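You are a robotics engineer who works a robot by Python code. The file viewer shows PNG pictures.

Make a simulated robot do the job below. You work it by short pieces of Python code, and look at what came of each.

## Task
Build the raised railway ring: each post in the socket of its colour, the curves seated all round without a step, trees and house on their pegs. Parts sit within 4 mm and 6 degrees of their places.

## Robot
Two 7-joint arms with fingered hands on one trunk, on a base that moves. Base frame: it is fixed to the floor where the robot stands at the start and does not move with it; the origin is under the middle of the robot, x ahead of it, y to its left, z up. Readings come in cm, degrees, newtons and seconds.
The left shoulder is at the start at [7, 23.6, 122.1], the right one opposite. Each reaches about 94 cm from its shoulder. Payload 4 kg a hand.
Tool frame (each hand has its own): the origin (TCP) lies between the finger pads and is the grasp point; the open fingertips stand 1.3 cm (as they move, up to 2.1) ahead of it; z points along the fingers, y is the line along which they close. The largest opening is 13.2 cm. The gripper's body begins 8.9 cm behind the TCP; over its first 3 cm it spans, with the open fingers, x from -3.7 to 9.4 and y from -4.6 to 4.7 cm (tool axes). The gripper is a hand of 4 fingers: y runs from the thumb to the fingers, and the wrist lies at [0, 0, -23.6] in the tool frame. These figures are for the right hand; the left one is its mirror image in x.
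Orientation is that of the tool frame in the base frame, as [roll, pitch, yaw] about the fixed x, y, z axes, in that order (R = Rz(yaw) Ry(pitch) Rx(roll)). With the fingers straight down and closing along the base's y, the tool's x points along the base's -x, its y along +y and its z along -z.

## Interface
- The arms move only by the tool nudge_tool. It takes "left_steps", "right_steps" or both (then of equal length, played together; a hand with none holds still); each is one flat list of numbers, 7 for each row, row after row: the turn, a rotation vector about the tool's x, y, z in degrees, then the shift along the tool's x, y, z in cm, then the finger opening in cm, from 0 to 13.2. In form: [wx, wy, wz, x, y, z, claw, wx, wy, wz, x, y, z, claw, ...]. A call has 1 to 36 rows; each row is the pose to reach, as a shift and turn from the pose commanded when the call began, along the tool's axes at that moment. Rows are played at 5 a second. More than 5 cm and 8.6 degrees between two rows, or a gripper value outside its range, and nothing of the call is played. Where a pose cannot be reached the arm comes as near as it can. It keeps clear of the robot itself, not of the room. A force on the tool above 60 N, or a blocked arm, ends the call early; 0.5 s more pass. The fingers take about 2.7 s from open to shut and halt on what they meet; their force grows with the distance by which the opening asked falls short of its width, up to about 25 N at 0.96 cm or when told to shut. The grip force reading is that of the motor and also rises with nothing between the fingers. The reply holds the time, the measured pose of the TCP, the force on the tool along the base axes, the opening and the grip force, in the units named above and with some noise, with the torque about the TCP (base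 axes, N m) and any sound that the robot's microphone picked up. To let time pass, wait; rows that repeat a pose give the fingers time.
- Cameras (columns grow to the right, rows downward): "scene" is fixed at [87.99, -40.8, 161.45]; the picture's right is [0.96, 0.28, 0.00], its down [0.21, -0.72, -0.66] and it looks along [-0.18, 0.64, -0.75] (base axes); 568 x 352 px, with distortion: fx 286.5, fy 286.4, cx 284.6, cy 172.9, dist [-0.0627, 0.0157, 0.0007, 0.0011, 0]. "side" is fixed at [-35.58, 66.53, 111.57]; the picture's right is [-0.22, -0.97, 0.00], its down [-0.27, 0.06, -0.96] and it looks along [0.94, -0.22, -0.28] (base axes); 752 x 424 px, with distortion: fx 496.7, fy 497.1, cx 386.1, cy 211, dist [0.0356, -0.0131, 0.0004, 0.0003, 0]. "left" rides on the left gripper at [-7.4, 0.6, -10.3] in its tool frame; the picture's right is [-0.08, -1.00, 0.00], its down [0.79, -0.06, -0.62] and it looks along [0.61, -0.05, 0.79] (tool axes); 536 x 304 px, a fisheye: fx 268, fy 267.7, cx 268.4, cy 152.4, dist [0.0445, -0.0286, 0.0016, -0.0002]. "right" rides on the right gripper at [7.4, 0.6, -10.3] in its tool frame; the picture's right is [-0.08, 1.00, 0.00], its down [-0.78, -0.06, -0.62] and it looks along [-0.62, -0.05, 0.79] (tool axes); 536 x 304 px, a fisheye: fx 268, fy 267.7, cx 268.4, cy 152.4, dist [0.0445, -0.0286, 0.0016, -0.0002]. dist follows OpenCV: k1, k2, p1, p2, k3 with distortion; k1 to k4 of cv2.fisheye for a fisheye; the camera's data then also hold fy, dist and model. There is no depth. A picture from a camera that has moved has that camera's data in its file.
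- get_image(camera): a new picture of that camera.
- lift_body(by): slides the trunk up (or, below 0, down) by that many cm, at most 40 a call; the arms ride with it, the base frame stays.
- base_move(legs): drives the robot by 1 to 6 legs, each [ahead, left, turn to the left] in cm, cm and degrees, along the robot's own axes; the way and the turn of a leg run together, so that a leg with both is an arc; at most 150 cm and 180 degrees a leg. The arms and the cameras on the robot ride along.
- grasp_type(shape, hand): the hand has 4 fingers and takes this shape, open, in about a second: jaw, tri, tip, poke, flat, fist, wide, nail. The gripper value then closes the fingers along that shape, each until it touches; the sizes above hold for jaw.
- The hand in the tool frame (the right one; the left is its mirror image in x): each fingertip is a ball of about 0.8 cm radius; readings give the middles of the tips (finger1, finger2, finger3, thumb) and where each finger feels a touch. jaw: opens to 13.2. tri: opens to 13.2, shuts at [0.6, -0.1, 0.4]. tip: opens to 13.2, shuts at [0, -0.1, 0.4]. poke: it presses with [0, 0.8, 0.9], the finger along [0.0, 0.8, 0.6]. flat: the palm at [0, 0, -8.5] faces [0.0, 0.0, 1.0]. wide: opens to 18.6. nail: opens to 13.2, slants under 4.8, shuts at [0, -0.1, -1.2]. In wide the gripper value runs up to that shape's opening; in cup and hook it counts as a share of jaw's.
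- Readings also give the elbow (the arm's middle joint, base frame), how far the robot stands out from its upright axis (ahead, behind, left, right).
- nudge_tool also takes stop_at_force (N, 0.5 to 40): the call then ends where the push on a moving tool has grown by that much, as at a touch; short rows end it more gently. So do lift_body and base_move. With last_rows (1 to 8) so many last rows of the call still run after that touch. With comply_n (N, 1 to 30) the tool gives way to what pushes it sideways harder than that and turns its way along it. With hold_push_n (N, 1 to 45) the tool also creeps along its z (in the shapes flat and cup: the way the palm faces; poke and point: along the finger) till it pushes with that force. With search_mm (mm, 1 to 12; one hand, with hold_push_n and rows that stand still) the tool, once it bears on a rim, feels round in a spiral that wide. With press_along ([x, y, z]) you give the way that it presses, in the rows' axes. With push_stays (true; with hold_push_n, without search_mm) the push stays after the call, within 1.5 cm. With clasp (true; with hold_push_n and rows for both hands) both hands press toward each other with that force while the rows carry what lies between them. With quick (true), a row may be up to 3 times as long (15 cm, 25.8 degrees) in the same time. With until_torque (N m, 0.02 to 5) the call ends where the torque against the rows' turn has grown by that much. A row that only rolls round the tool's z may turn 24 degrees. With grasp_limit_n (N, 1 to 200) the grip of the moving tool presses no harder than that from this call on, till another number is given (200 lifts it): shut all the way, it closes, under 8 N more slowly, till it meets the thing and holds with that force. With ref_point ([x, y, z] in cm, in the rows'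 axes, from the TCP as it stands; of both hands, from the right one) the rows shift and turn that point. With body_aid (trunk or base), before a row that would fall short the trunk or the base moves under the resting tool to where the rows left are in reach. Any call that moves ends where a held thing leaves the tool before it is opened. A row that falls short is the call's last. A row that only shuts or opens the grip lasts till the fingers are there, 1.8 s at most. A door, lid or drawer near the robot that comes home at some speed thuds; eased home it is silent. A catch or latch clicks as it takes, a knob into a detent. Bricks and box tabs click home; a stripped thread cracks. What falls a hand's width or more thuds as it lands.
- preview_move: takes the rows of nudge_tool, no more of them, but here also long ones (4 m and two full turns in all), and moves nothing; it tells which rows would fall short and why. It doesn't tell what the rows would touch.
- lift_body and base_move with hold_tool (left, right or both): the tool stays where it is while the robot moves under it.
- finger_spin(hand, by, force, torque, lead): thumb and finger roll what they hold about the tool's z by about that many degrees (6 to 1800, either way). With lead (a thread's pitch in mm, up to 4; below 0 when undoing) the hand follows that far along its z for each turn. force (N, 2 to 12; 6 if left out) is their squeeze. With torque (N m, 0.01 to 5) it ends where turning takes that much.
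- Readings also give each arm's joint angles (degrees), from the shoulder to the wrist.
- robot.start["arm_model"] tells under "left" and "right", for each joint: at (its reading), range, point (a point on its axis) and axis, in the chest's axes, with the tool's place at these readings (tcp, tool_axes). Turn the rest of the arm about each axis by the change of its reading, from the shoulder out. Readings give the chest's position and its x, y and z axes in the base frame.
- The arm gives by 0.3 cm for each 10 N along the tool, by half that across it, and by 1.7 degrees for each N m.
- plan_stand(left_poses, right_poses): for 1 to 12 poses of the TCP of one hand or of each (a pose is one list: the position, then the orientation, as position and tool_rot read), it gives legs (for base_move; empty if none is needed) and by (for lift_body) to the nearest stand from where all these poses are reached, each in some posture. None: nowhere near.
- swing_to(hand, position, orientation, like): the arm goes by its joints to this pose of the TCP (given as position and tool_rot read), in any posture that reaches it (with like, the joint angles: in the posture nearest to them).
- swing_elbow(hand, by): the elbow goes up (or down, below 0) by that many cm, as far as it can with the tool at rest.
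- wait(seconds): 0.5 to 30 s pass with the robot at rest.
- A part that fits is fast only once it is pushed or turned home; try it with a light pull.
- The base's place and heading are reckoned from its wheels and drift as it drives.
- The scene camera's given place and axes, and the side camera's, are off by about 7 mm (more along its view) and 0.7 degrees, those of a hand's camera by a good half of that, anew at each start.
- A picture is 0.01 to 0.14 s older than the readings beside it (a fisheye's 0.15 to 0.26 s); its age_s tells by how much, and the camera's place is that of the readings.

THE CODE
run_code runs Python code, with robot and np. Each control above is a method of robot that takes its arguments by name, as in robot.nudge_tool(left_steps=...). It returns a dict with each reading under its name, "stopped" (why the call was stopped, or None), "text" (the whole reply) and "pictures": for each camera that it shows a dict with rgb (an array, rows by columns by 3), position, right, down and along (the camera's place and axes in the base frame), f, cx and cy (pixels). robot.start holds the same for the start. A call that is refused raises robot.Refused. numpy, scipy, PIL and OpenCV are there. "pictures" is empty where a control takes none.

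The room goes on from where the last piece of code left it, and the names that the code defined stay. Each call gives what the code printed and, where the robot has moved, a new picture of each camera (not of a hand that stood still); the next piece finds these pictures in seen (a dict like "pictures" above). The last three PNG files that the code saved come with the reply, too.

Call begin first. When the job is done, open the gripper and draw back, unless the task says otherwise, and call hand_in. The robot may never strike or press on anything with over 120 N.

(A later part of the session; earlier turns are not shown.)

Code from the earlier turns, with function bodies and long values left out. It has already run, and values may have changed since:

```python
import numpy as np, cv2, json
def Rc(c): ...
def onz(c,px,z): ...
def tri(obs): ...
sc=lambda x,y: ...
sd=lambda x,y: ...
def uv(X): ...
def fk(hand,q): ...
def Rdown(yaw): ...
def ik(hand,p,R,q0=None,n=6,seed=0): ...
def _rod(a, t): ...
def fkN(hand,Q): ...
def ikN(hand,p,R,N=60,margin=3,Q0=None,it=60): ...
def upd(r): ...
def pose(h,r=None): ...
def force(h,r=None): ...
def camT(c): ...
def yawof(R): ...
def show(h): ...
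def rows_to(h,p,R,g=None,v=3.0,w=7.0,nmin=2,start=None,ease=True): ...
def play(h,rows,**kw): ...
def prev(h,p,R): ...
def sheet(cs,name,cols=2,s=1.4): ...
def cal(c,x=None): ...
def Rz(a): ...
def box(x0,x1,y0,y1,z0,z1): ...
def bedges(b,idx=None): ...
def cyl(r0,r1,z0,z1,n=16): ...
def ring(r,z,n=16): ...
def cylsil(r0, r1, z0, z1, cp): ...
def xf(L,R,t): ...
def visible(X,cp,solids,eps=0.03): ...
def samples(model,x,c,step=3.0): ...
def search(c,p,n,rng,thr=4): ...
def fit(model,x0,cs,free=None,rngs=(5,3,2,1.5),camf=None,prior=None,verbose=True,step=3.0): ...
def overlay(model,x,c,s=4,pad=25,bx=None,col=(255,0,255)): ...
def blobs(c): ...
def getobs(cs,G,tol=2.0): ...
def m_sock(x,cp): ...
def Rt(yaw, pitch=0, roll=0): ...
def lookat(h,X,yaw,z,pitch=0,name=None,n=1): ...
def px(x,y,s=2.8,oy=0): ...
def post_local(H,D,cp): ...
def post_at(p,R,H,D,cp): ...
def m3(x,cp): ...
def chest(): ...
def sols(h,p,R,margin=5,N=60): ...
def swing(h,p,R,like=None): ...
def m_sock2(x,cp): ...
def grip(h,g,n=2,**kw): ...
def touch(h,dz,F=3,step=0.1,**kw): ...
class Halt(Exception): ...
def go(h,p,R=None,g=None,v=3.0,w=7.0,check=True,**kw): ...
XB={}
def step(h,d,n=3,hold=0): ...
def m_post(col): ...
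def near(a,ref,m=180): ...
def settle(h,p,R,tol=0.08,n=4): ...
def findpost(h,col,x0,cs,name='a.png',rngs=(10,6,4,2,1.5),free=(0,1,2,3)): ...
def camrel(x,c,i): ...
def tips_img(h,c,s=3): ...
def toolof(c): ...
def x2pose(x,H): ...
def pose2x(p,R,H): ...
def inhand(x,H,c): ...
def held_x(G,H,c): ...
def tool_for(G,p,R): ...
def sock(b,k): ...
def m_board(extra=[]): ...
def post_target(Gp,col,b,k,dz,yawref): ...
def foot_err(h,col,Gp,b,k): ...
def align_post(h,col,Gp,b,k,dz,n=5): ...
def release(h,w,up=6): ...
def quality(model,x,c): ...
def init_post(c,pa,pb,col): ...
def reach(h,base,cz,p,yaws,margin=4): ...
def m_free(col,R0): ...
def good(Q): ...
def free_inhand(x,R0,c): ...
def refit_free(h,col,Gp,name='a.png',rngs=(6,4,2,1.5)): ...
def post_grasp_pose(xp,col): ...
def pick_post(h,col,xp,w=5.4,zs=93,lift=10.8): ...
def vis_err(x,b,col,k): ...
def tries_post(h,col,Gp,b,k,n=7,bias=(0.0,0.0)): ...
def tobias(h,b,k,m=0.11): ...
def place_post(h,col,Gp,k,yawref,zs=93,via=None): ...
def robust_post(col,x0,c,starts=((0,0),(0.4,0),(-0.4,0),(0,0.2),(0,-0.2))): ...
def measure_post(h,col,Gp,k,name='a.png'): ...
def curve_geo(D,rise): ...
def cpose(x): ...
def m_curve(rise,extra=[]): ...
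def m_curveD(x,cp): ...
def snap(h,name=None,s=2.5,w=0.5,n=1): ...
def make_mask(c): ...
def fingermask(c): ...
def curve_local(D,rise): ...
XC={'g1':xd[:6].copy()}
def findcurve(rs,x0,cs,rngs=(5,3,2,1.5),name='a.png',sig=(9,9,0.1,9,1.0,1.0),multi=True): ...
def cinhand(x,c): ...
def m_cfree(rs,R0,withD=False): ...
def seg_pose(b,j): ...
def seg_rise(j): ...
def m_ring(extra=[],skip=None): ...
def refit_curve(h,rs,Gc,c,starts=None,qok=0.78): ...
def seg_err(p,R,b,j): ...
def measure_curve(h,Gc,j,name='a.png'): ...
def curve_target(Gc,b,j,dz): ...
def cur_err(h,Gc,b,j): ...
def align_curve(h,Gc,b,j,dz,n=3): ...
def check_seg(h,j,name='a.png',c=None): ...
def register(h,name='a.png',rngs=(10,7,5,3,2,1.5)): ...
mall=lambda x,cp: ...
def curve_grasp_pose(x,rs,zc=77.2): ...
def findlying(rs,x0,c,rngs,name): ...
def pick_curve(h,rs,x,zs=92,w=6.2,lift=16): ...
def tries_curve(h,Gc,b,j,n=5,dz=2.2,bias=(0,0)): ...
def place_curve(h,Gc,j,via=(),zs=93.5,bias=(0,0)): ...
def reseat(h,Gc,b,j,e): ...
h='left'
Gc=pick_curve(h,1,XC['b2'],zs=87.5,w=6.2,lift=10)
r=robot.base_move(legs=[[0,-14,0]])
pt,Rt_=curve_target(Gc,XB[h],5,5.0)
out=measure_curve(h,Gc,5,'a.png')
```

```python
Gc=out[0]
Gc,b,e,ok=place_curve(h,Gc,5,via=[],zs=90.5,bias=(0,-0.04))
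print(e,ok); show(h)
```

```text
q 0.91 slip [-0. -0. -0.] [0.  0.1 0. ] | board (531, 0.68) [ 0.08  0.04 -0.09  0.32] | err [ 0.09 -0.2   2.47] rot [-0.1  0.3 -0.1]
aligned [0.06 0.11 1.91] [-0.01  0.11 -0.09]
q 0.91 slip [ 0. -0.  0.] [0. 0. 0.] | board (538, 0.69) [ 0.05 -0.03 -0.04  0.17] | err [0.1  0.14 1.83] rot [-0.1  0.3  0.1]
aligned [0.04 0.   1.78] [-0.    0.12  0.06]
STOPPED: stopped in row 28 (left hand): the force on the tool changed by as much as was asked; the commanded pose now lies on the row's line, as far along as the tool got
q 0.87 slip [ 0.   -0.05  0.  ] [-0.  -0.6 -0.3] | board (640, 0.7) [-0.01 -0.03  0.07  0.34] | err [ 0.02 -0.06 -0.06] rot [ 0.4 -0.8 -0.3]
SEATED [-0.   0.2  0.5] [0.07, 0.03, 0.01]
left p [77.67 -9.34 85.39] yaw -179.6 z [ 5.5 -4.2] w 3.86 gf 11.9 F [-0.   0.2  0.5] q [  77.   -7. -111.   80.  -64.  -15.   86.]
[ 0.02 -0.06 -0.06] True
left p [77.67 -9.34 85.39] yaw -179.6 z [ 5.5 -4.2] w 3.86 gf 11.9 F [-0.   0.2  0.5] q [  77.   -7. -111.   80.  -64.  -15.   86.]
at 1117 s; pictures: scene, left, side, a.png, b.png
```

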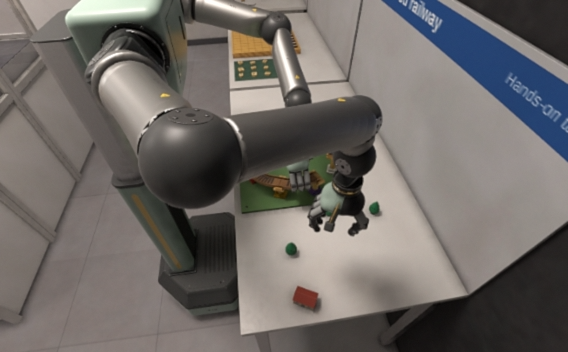

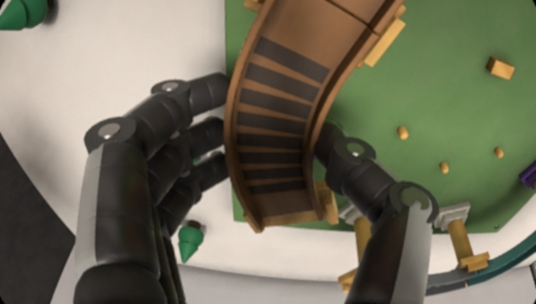

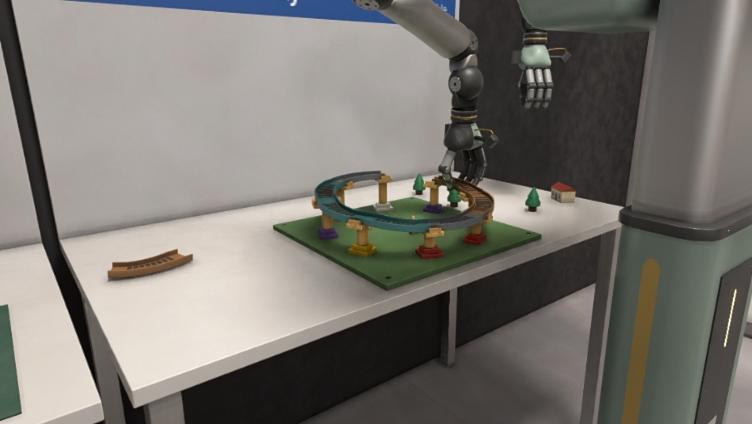

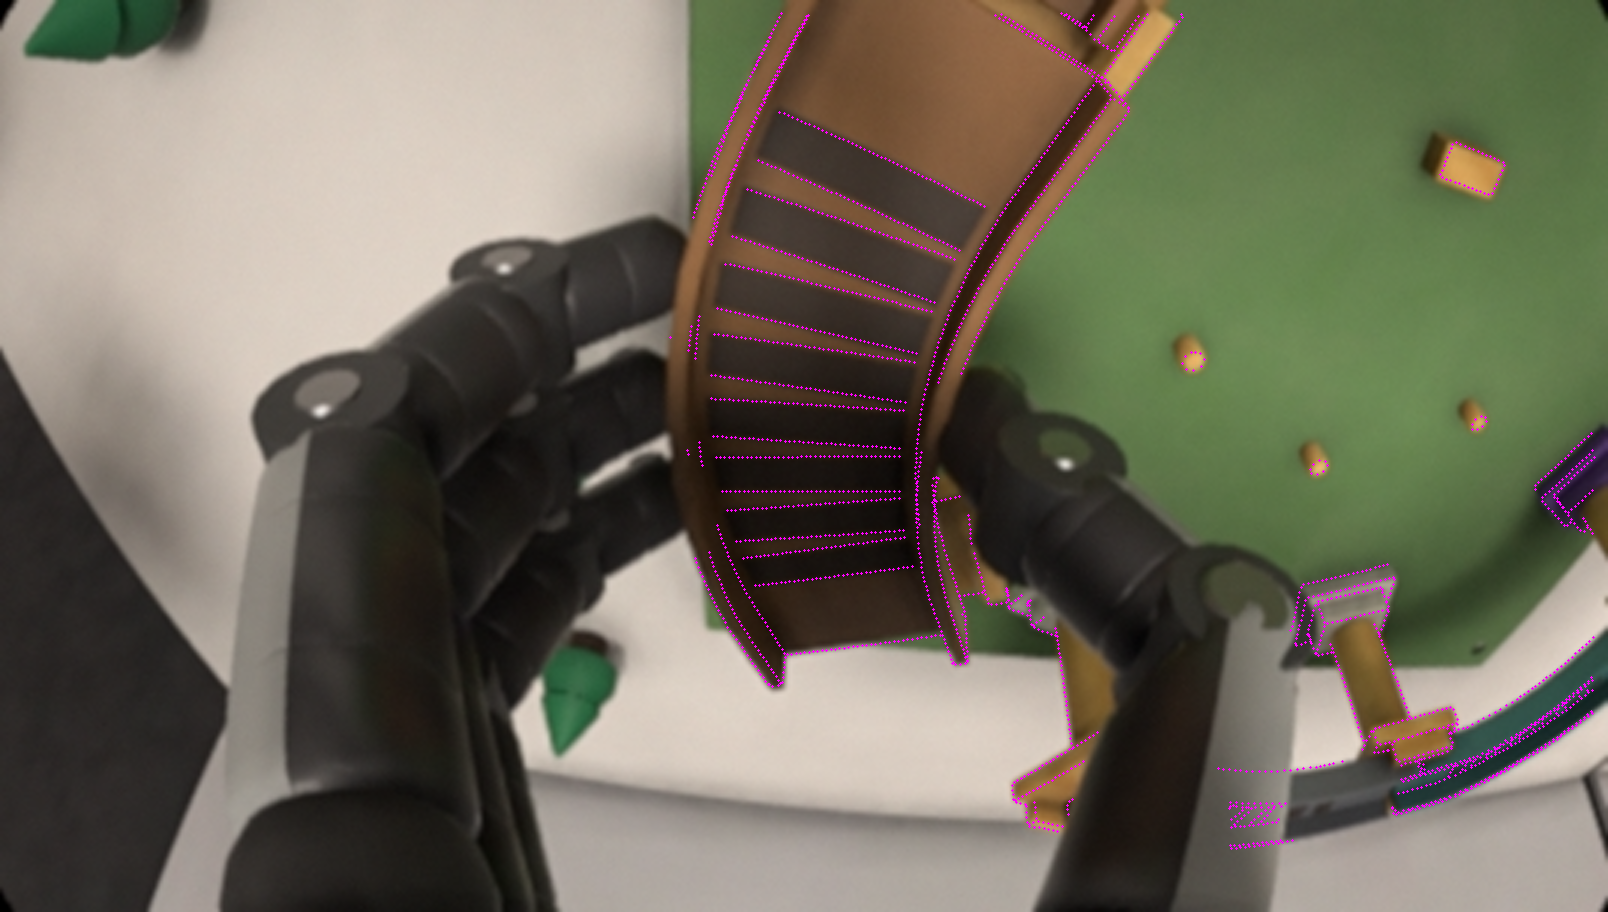

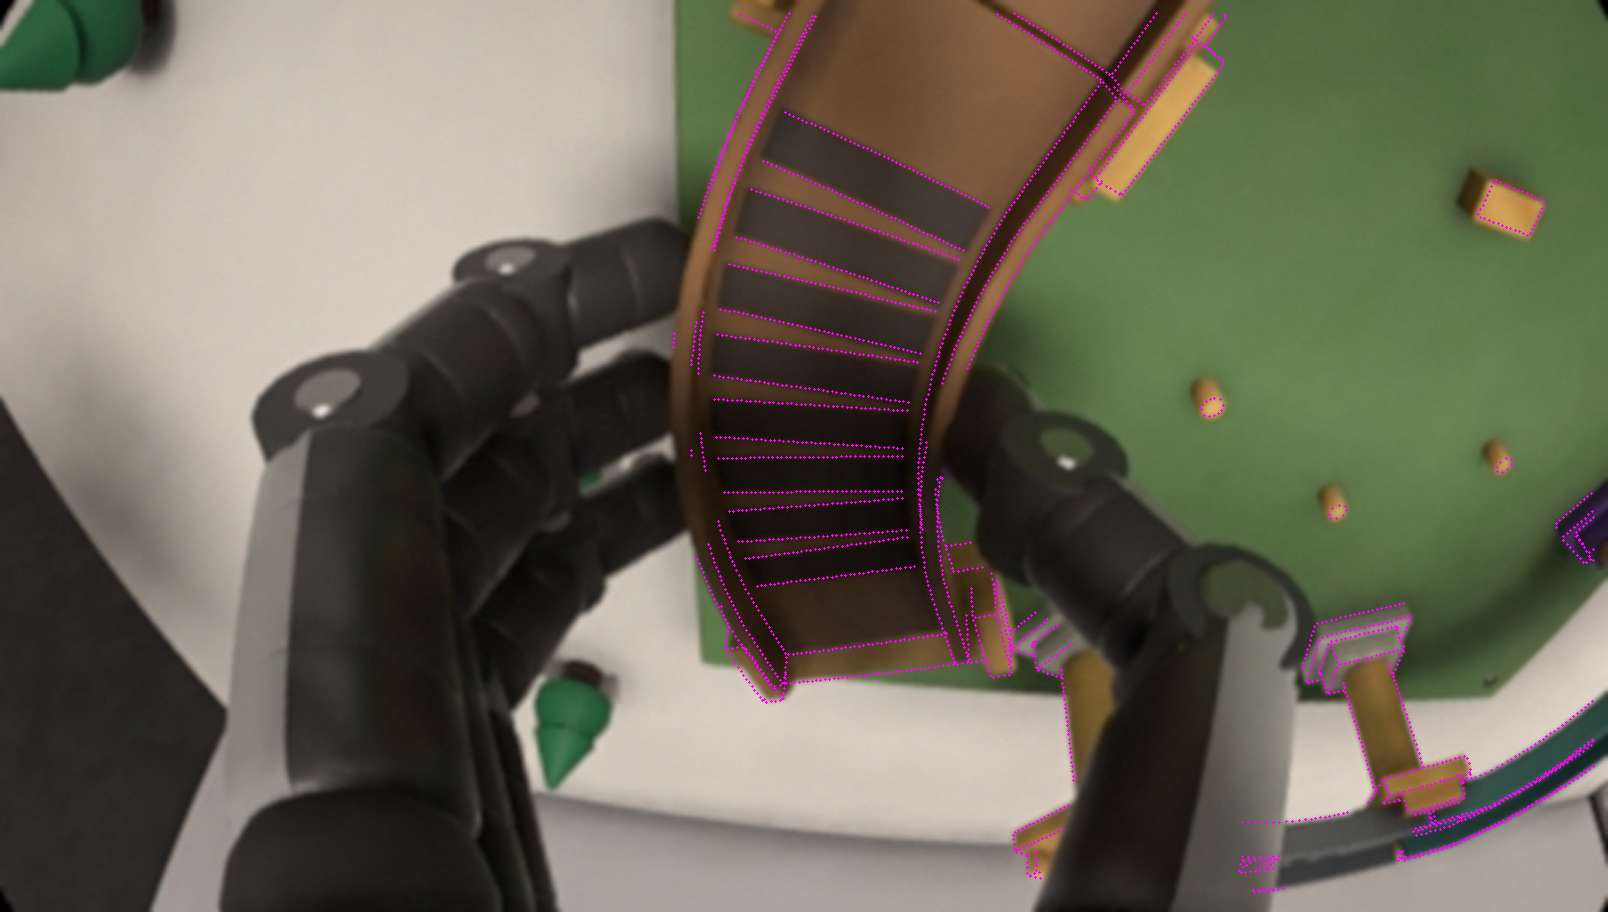

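```python
release(h,6.2,5); check_seg(h,5,'c.png'); go(h,pose(h)[0]+[0,0,4.5]); show(h)
go(h,[76,3,95],150); go(h,[76,12,95],110)
r=robot.base_move(legs=[[0,14,0]]); upd(r); show(h)
go(h,[84,44,93],92); show(h)
Gc=pick_curve(h,1,XC['b3']+[-0.25,0,0,0,0,0],zs=89,w=6.2,lift=12)
print(Gc); show(h)
```

```text
seg 5 (585, 0.85) err [ 0.   -0.14  0.06] rot [-2.2  4.7 -0.2] board [-0.07  0.12  0.09  0.14]
left p [77.89 -9.47 95.12] yaw -179.6 z [ 5.6 -4.3] w 6.13 gf 0.0 F [-0.4 -0.2  0.5] q [  86.   -5. -104.   89.  -72.  -10.   93.]
left p [76.02 25.9  95.31] yaw 110.3 z [ 0.2 -0.2] w 6.15 gf 0.1 F [ 0.8  0.1 -0.6] q [  96.   23. -116.  114.  -66.   -4.   17.]
left p [84.19 43.91 93.15] yaw 92.1 z [-0.3 -0.1] w 6.15 gf 0.0 F [-0.3  0.3  0.6] q [ 100.   42. -127.  100.  -59.    3.  -33.]
lying q 0.90 [ 89.65  58.33  76.41 182.81  -6.     2.8 ]
lying q 0.87 [ 89.65  58.44  76.5  182.76  -6.     2.8 ]
left p [89.04 58.29 77.71] yaw 92.5 z [0.3 0. ] w 3.78 gf 12.3 F [-0.2 -0.2  0.1] q [  77.   39. -125.   59.  -46.   11.  -60.]
[[-2.23, 1.98, 0.51], [-0.08, 2.22, 0.45], [2.18, 2.04, 0.52], [0.11, -2.17, 0.35]]
in hand q 0.9 [-0.22 -0.7   1.2 ] [-0.16 -0.45  1.24] [ 0.53  1.94 -0.85]
(array([-0.16, -0.45,  1.24]), array([[-0.02,  1.  ,  0.1 ],
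       [ 1.  ,  0.01,  0.08],
       [ 0.07,  0.1 , -0.99]]))
left p [88.98 58.2  89.6 ] yaw 92.5 z [0.2 0. ] w 3.78 gf 11.8 F [ 0.2 -0.1 -0.7] q [  94.   48. -126.   77.  -58.    9.  -58.]
at 1145 s; pictures: scene, right, left, side, c.png, a.png, b.png
```

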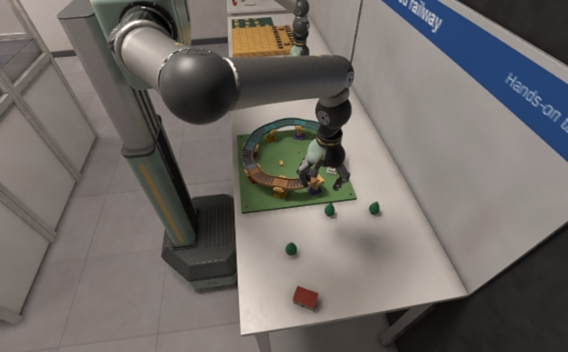

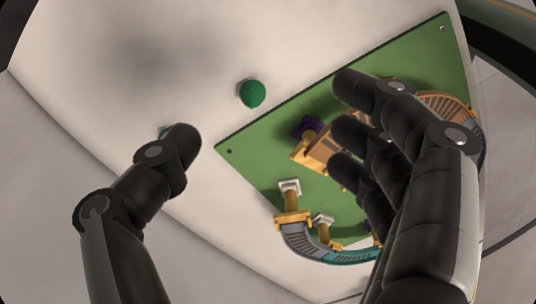

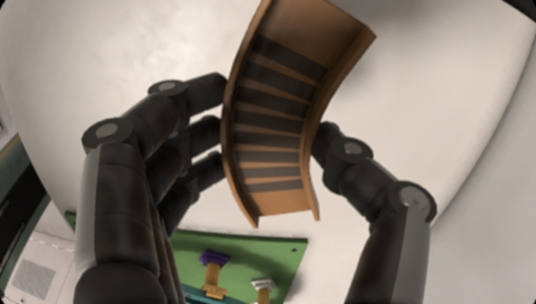

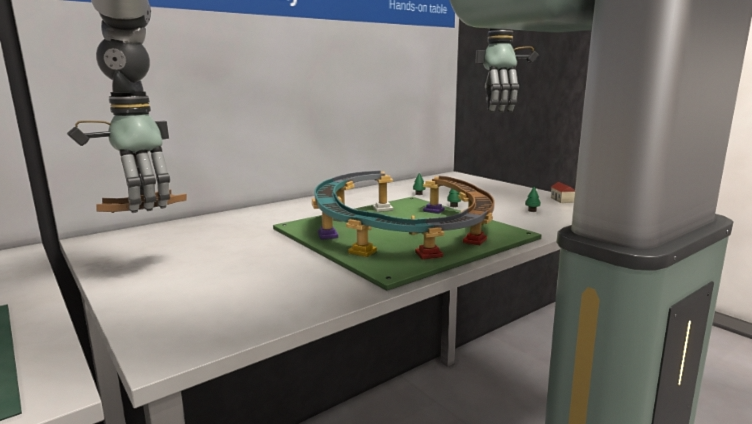

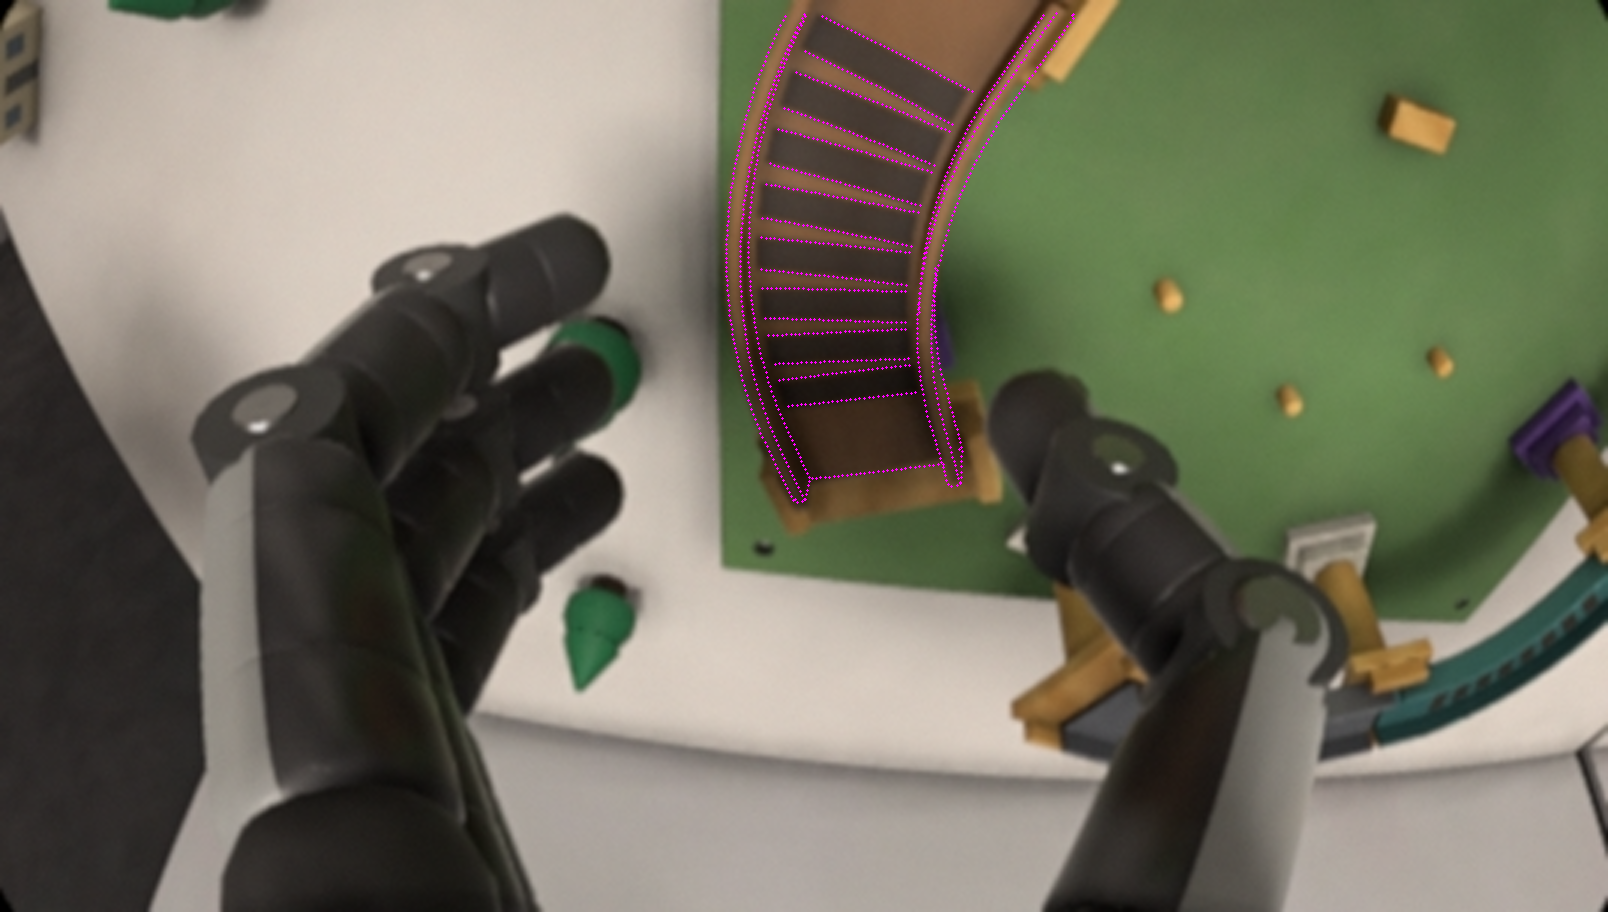

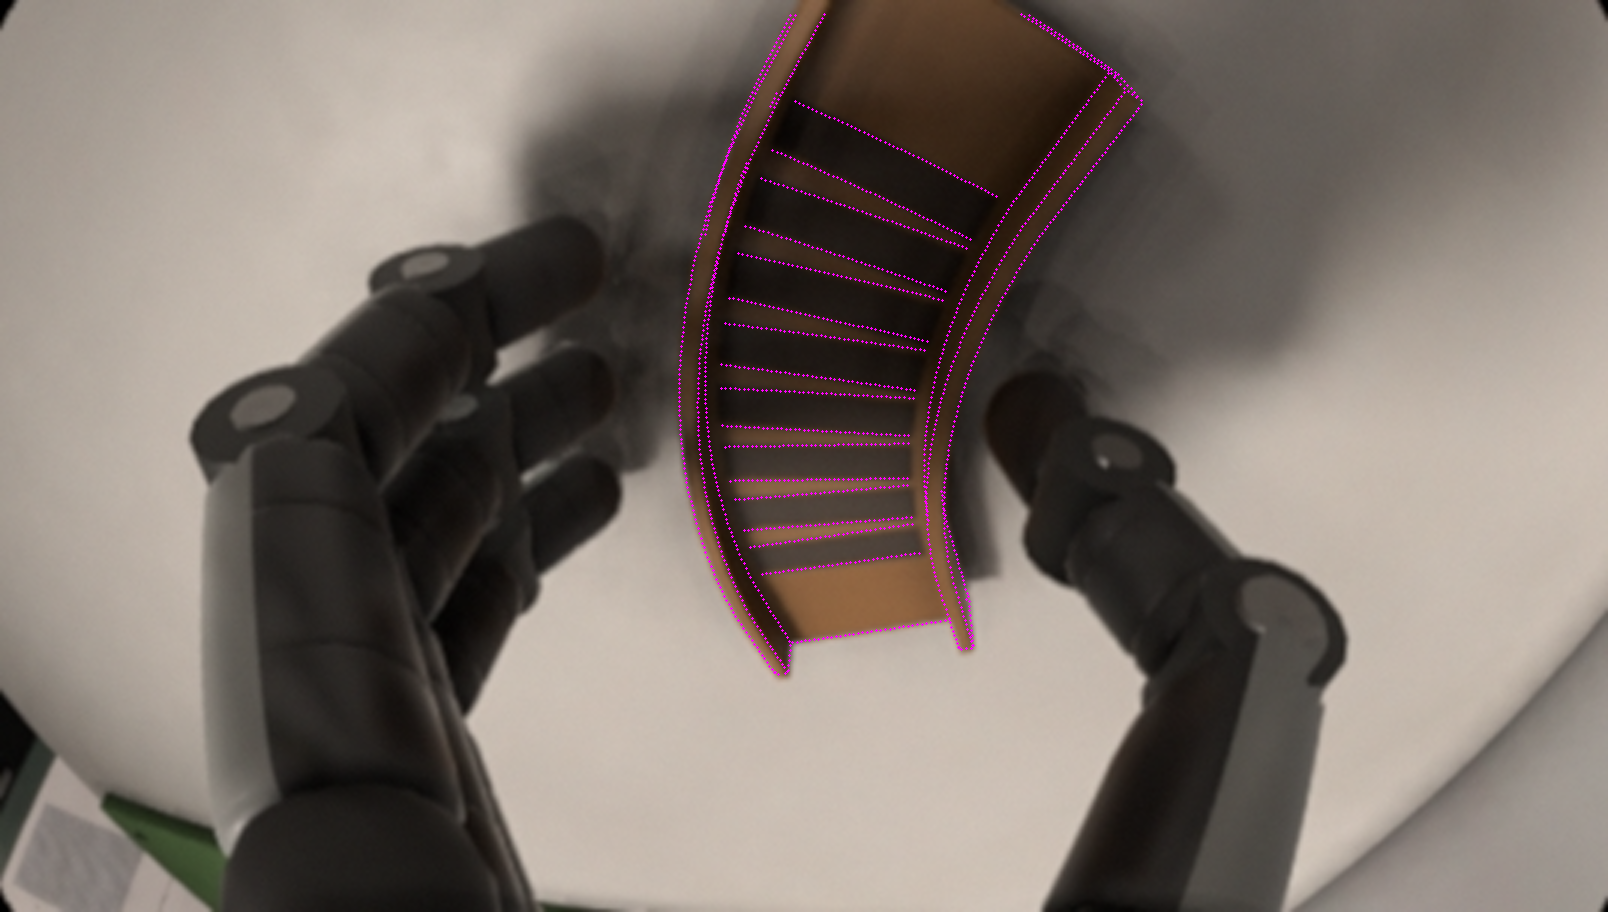

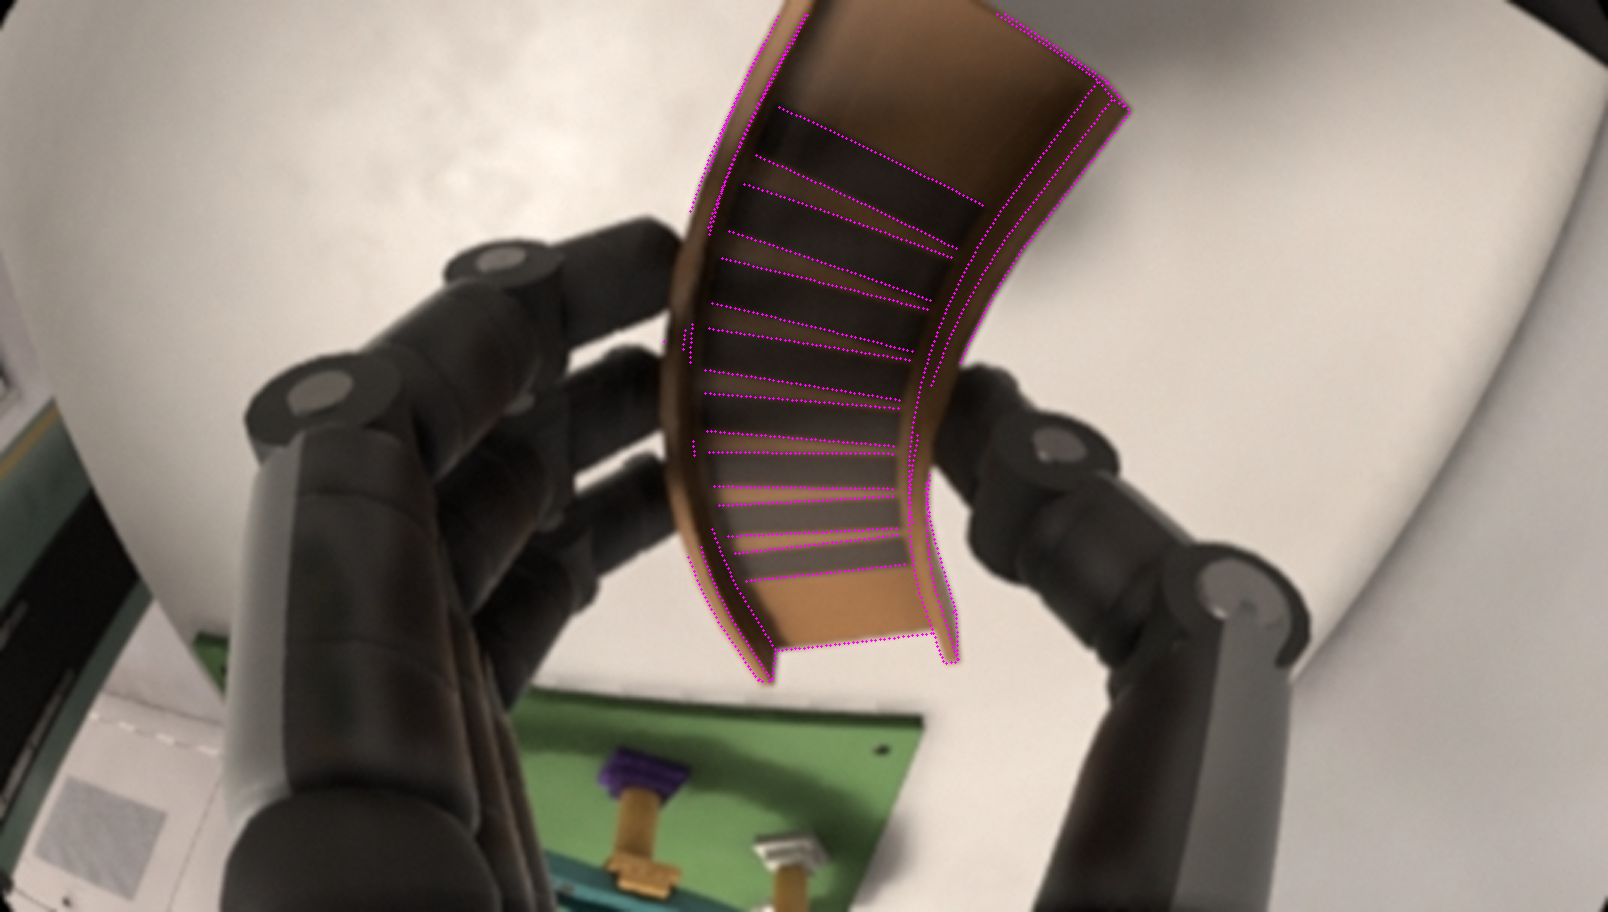

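```python
grip('right',13.2)
c=lookat('right',np.array([77.7,-8.7,84.5]),90,98,0,'a.png'); show('right')
register('right','b.png')
check_seg('right',5,'c.png')
```

```text
76 right p [ 76.71 -19.94  98.02] yaw 90.0 z [-0.3  0. ] w 13.17 gf 0.1 F [ 0.4 -0.5  0. ] q [ 110.   66. -127.  117.  -70.   -1.  -41.]
right p [ 76.71 -19.94  98.02] yaw 90.0 z [-0.3  0. ] w 13.17 gf 0.1 F [ 0.4 -0.5  0. ] q [ 110.   66. -127.  117.  -70.   -1.  -41.]
board [77.61  8.26 77.3   0.88] shift [ 0.18  0.04  0.   -0.07] (2010, 0.87)
seg 5 (310, 0.93) err [-0.03 -0.16 -0.04] rot [ 1.1 -0.4 -0.8] board [0.23 0.03 0.01 0.14]
at 1151 s; pictures: scene, right, side, a.png, b.png, c.png
```

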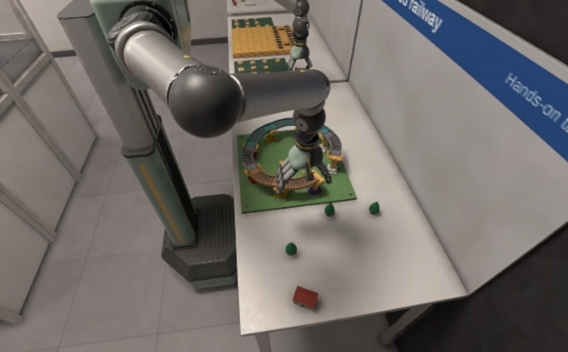

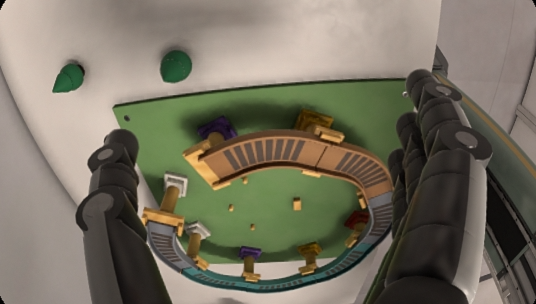

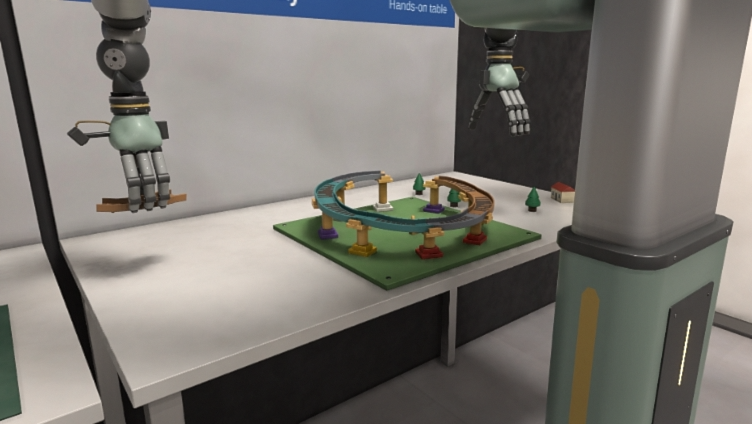

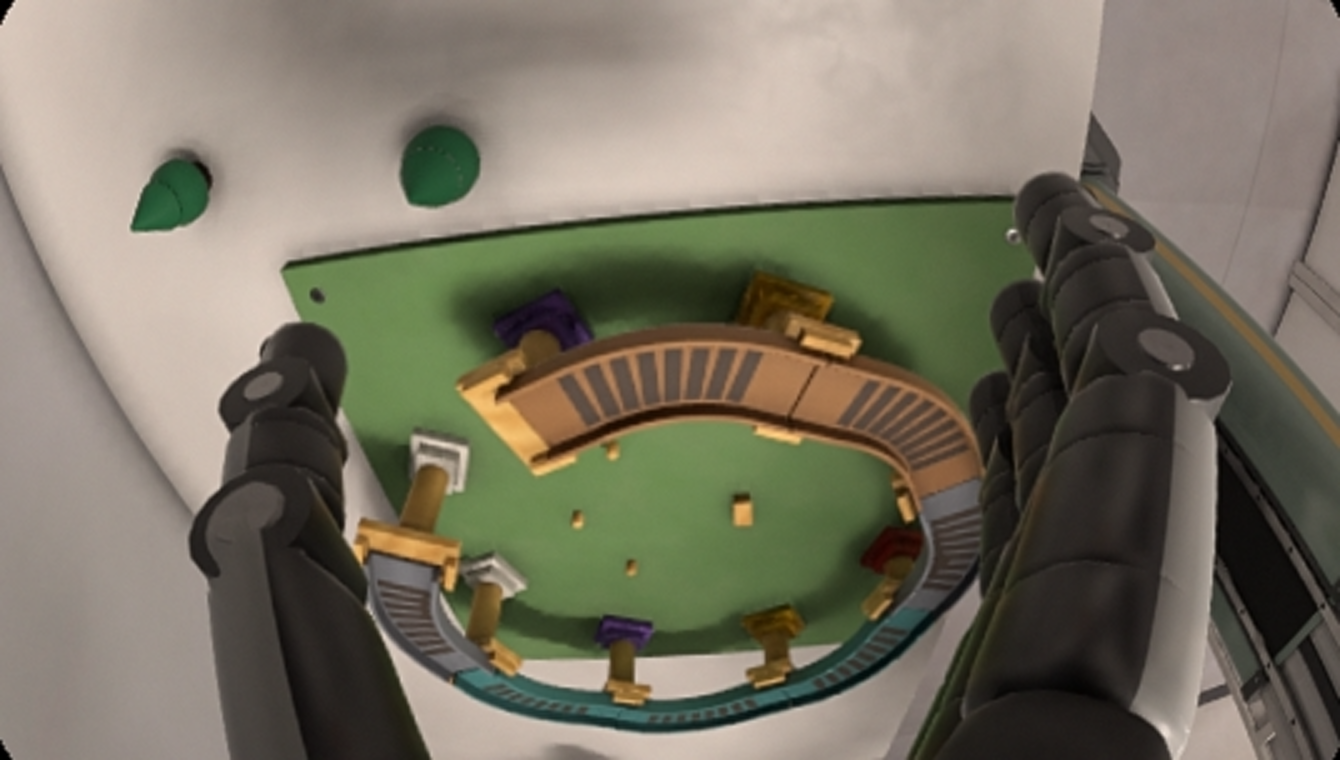

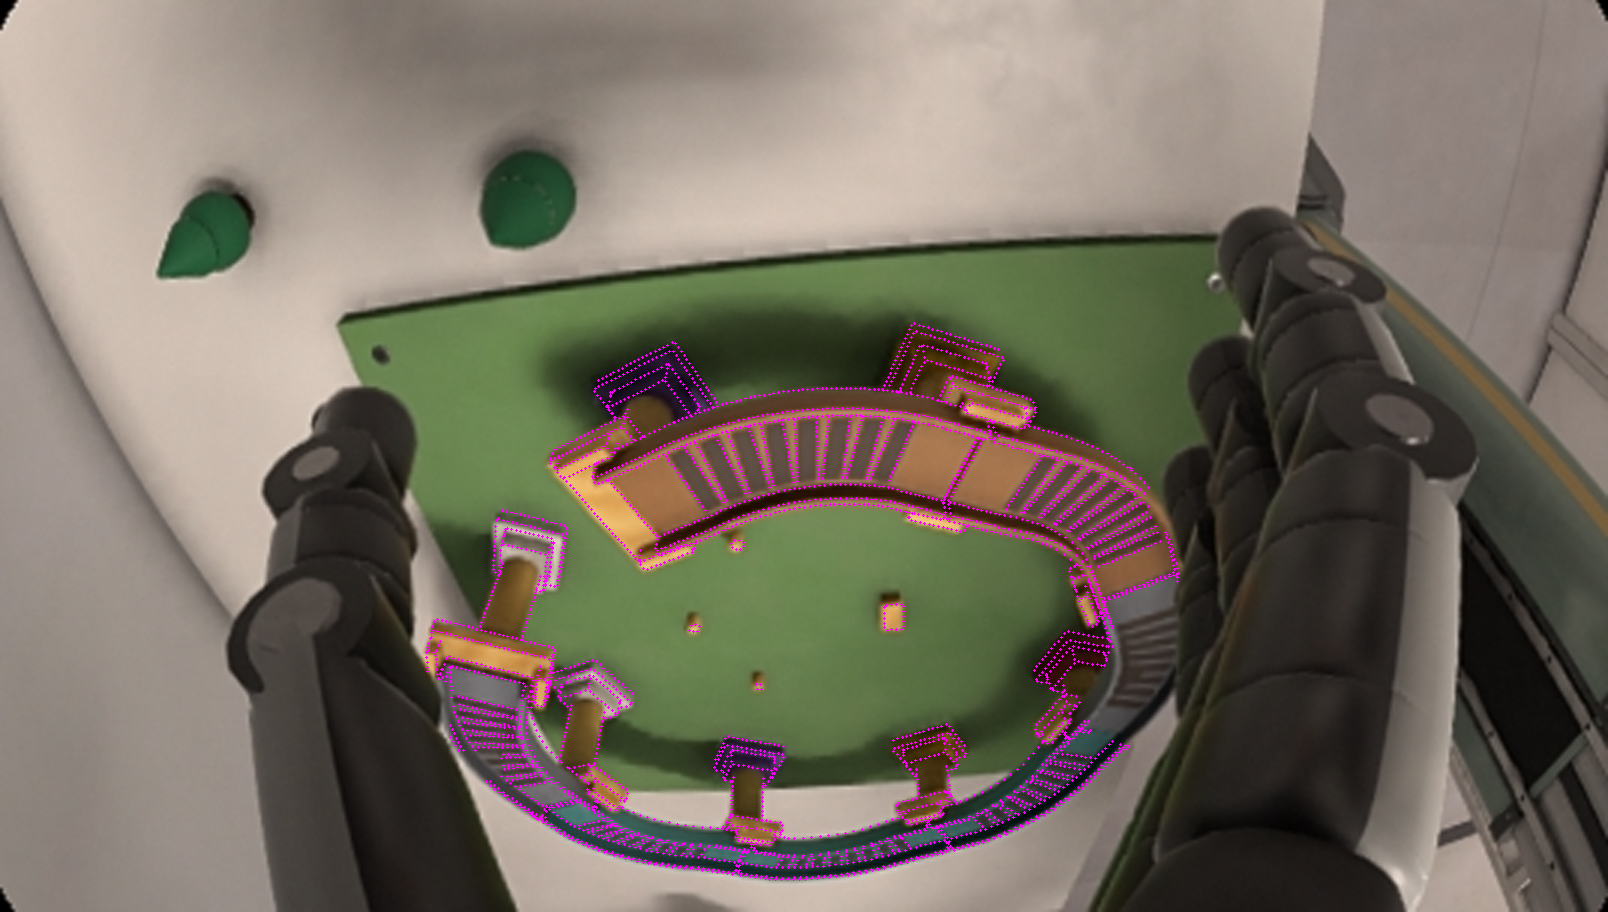

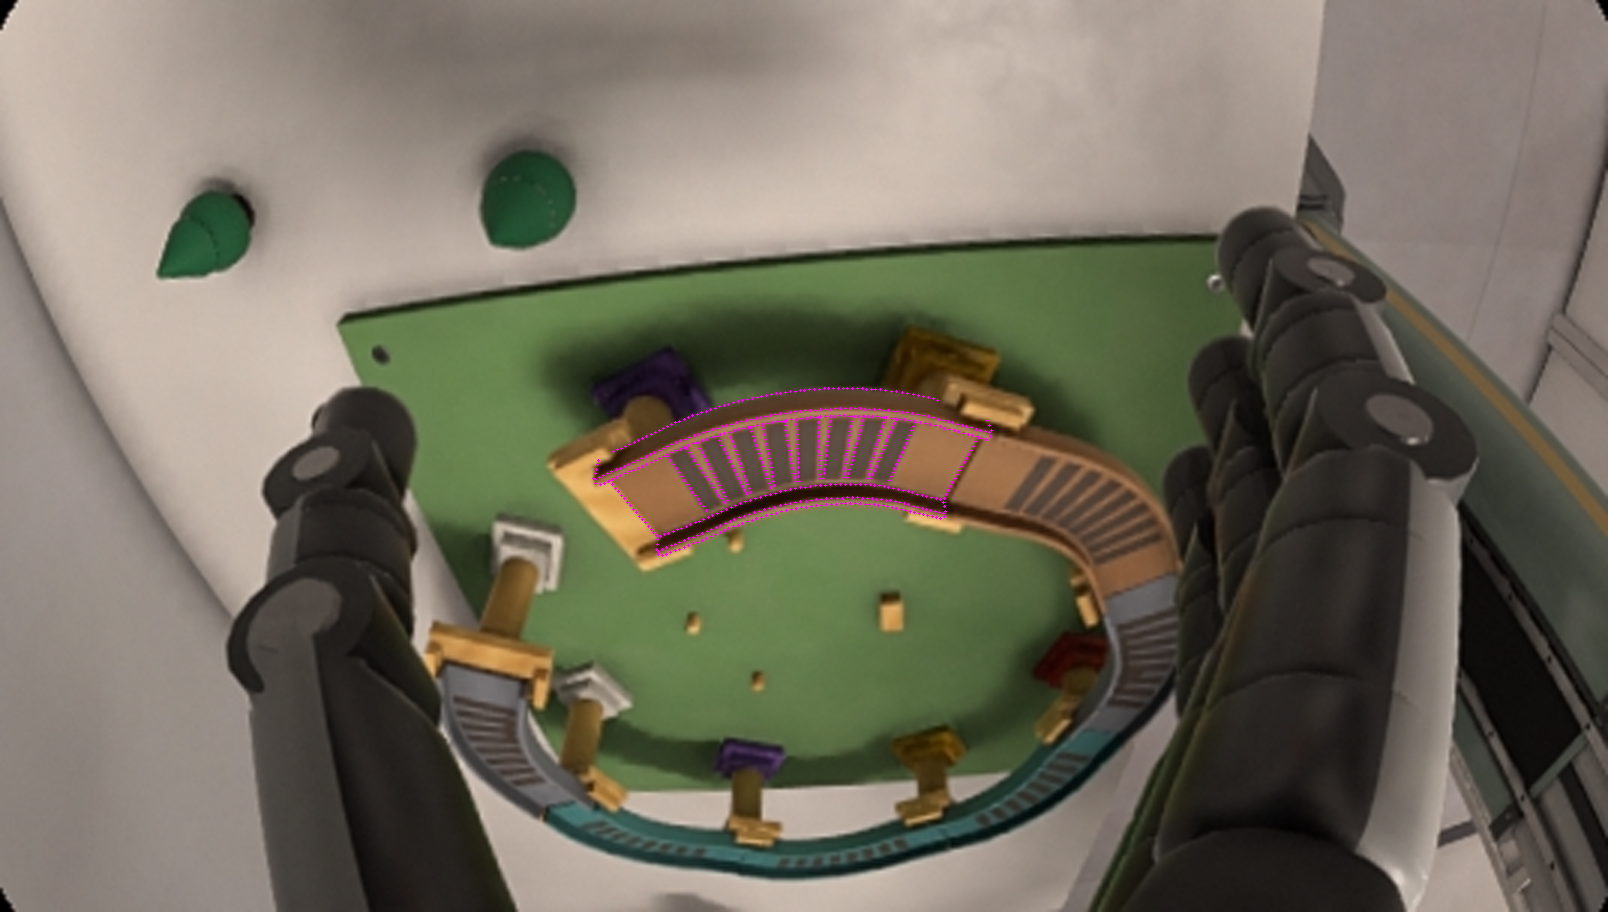

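```python
go('right',[81,-26,103],60)
go(h,[84,44,94],92); go(h,[80,26,95.5],120); show(h)
r=robot.base_move(legs=[[0,-14,0]]); upd(r); show(h)
r=robot.lift_body(by=-4,hold_tool='both'); upd(r); show(h); show('right'); print(chest())
pt,Rt_=curve_target(Gc,XB[h],6,5.0); print(pt,yawof(Rt_))
print(np.round(sols(h,pt,Rt_))[:6])
print(robot.start['arm_model']['left'] if 0 else [j['range'] for j in robot.start['arm_model']['left']['joints']] if 'joints' in robot.start['arm_model']['left'] else robot.start['arm_model']['left'].keys())
```

```text
left p [80.26 25.98 95.33] yaw 120.0 z [ 0.1 -0. ] w 3.73 gf 12.2 F [-0.9  0.3  0.2] q [  93.   24. -110.  105.  -70.   -3.   19.]
left p [80.6  12.63 95.19] yaw 120.1 z [0.2 0.1] w 3.73 gf 11.9 F [-0.2 -0.5 -1. ] q [  93.   24. -110.  105.  -70.   -3.   19.]
left p [80.55 12.64 95.14] yaw 120.1 z [0.2 0. ] w 3.73 gf 11.8 F [-0.3 -0.3 -1.6] q [  97.   24. -108.  108.  -73.    1.   21.]
right p [ 81.32 -39.36 102.89] yaw 60.1 z [0.2 0.2] w 13.17 gf 0.0 F [0.2 1.  1. ] q [ 119.   69. -122.  106.  -82.    8.  -24.]
(array([ 33.82,   2.46, 131.97]), array([[ 1.  , -0.02,  0.  ],
       [ 0.02,  1.  , -0.  ],
       [-0.  ,  0.  ,  1.  ]]))
[89.78 -3.95 91.46] -133.82940120779287
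[[  29.  -18.  -25.   78.  -22. -107.    6.]
 [  38.  -12.  -51.   72.   55. -110.  -49.]
 [  84.   -5. -100.   64.  -77.   -8.  115.]
 [  88.   -6. -107.   66.  -73.   -2.  118.]
 [  31.  -14.  -37.   79.   13. -107.  -18.]
 [ 109.  -18. -142.   76.  -38.   23.  144.]]
dict_keys(['at', 'range', 'point', 'axis', 'slides', 'tcp', 'tool_axes'])
at 1160 s; pictures: scene, right, left, side
```

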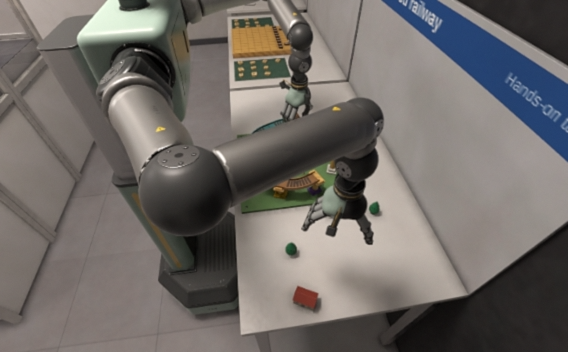

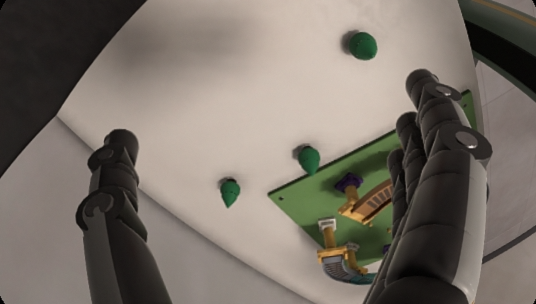

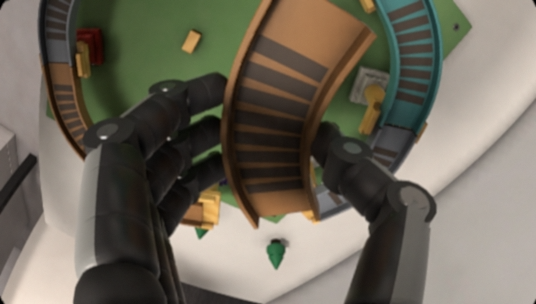

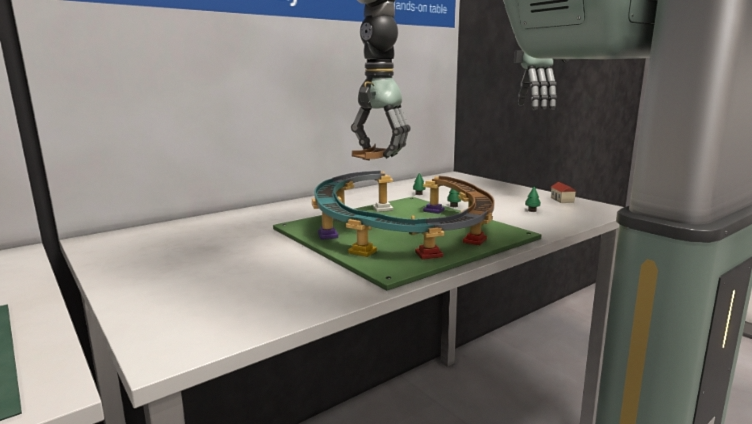

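```python
go(h,[85,4,95],175); 
go(h,pt+[0,0,3],Rt_); go(h,pt,Rt_); show(h)
out=measure_curve(h,Gc,6,'a.png'); Gc=out[0]; print(out[1],XB[h][:4])
```

```text
left p [89.77 -4.03 91.45] yaw -133.7 z [7. 1.] w 3.73 gf 12.7 F [-0.3 -0.3  0. ] q [  92.   -7. -112.   69.  -69.    3.  123.]
q 0.9 slip [-0.01 -0.02 -0.02] [ 0.2 -0.1  0.2] | board (674, 0.72) [0.23 0.17 0.08 0.36] | err [-0.01 -0.44  4.93] rot [ 0.3 -0.2 -0.2]
[77.6   8.28 77.38  1.03] [77.37  8.12 77.3   0.66]
at 1166 s; pictures: scene, left, side, a.png
```

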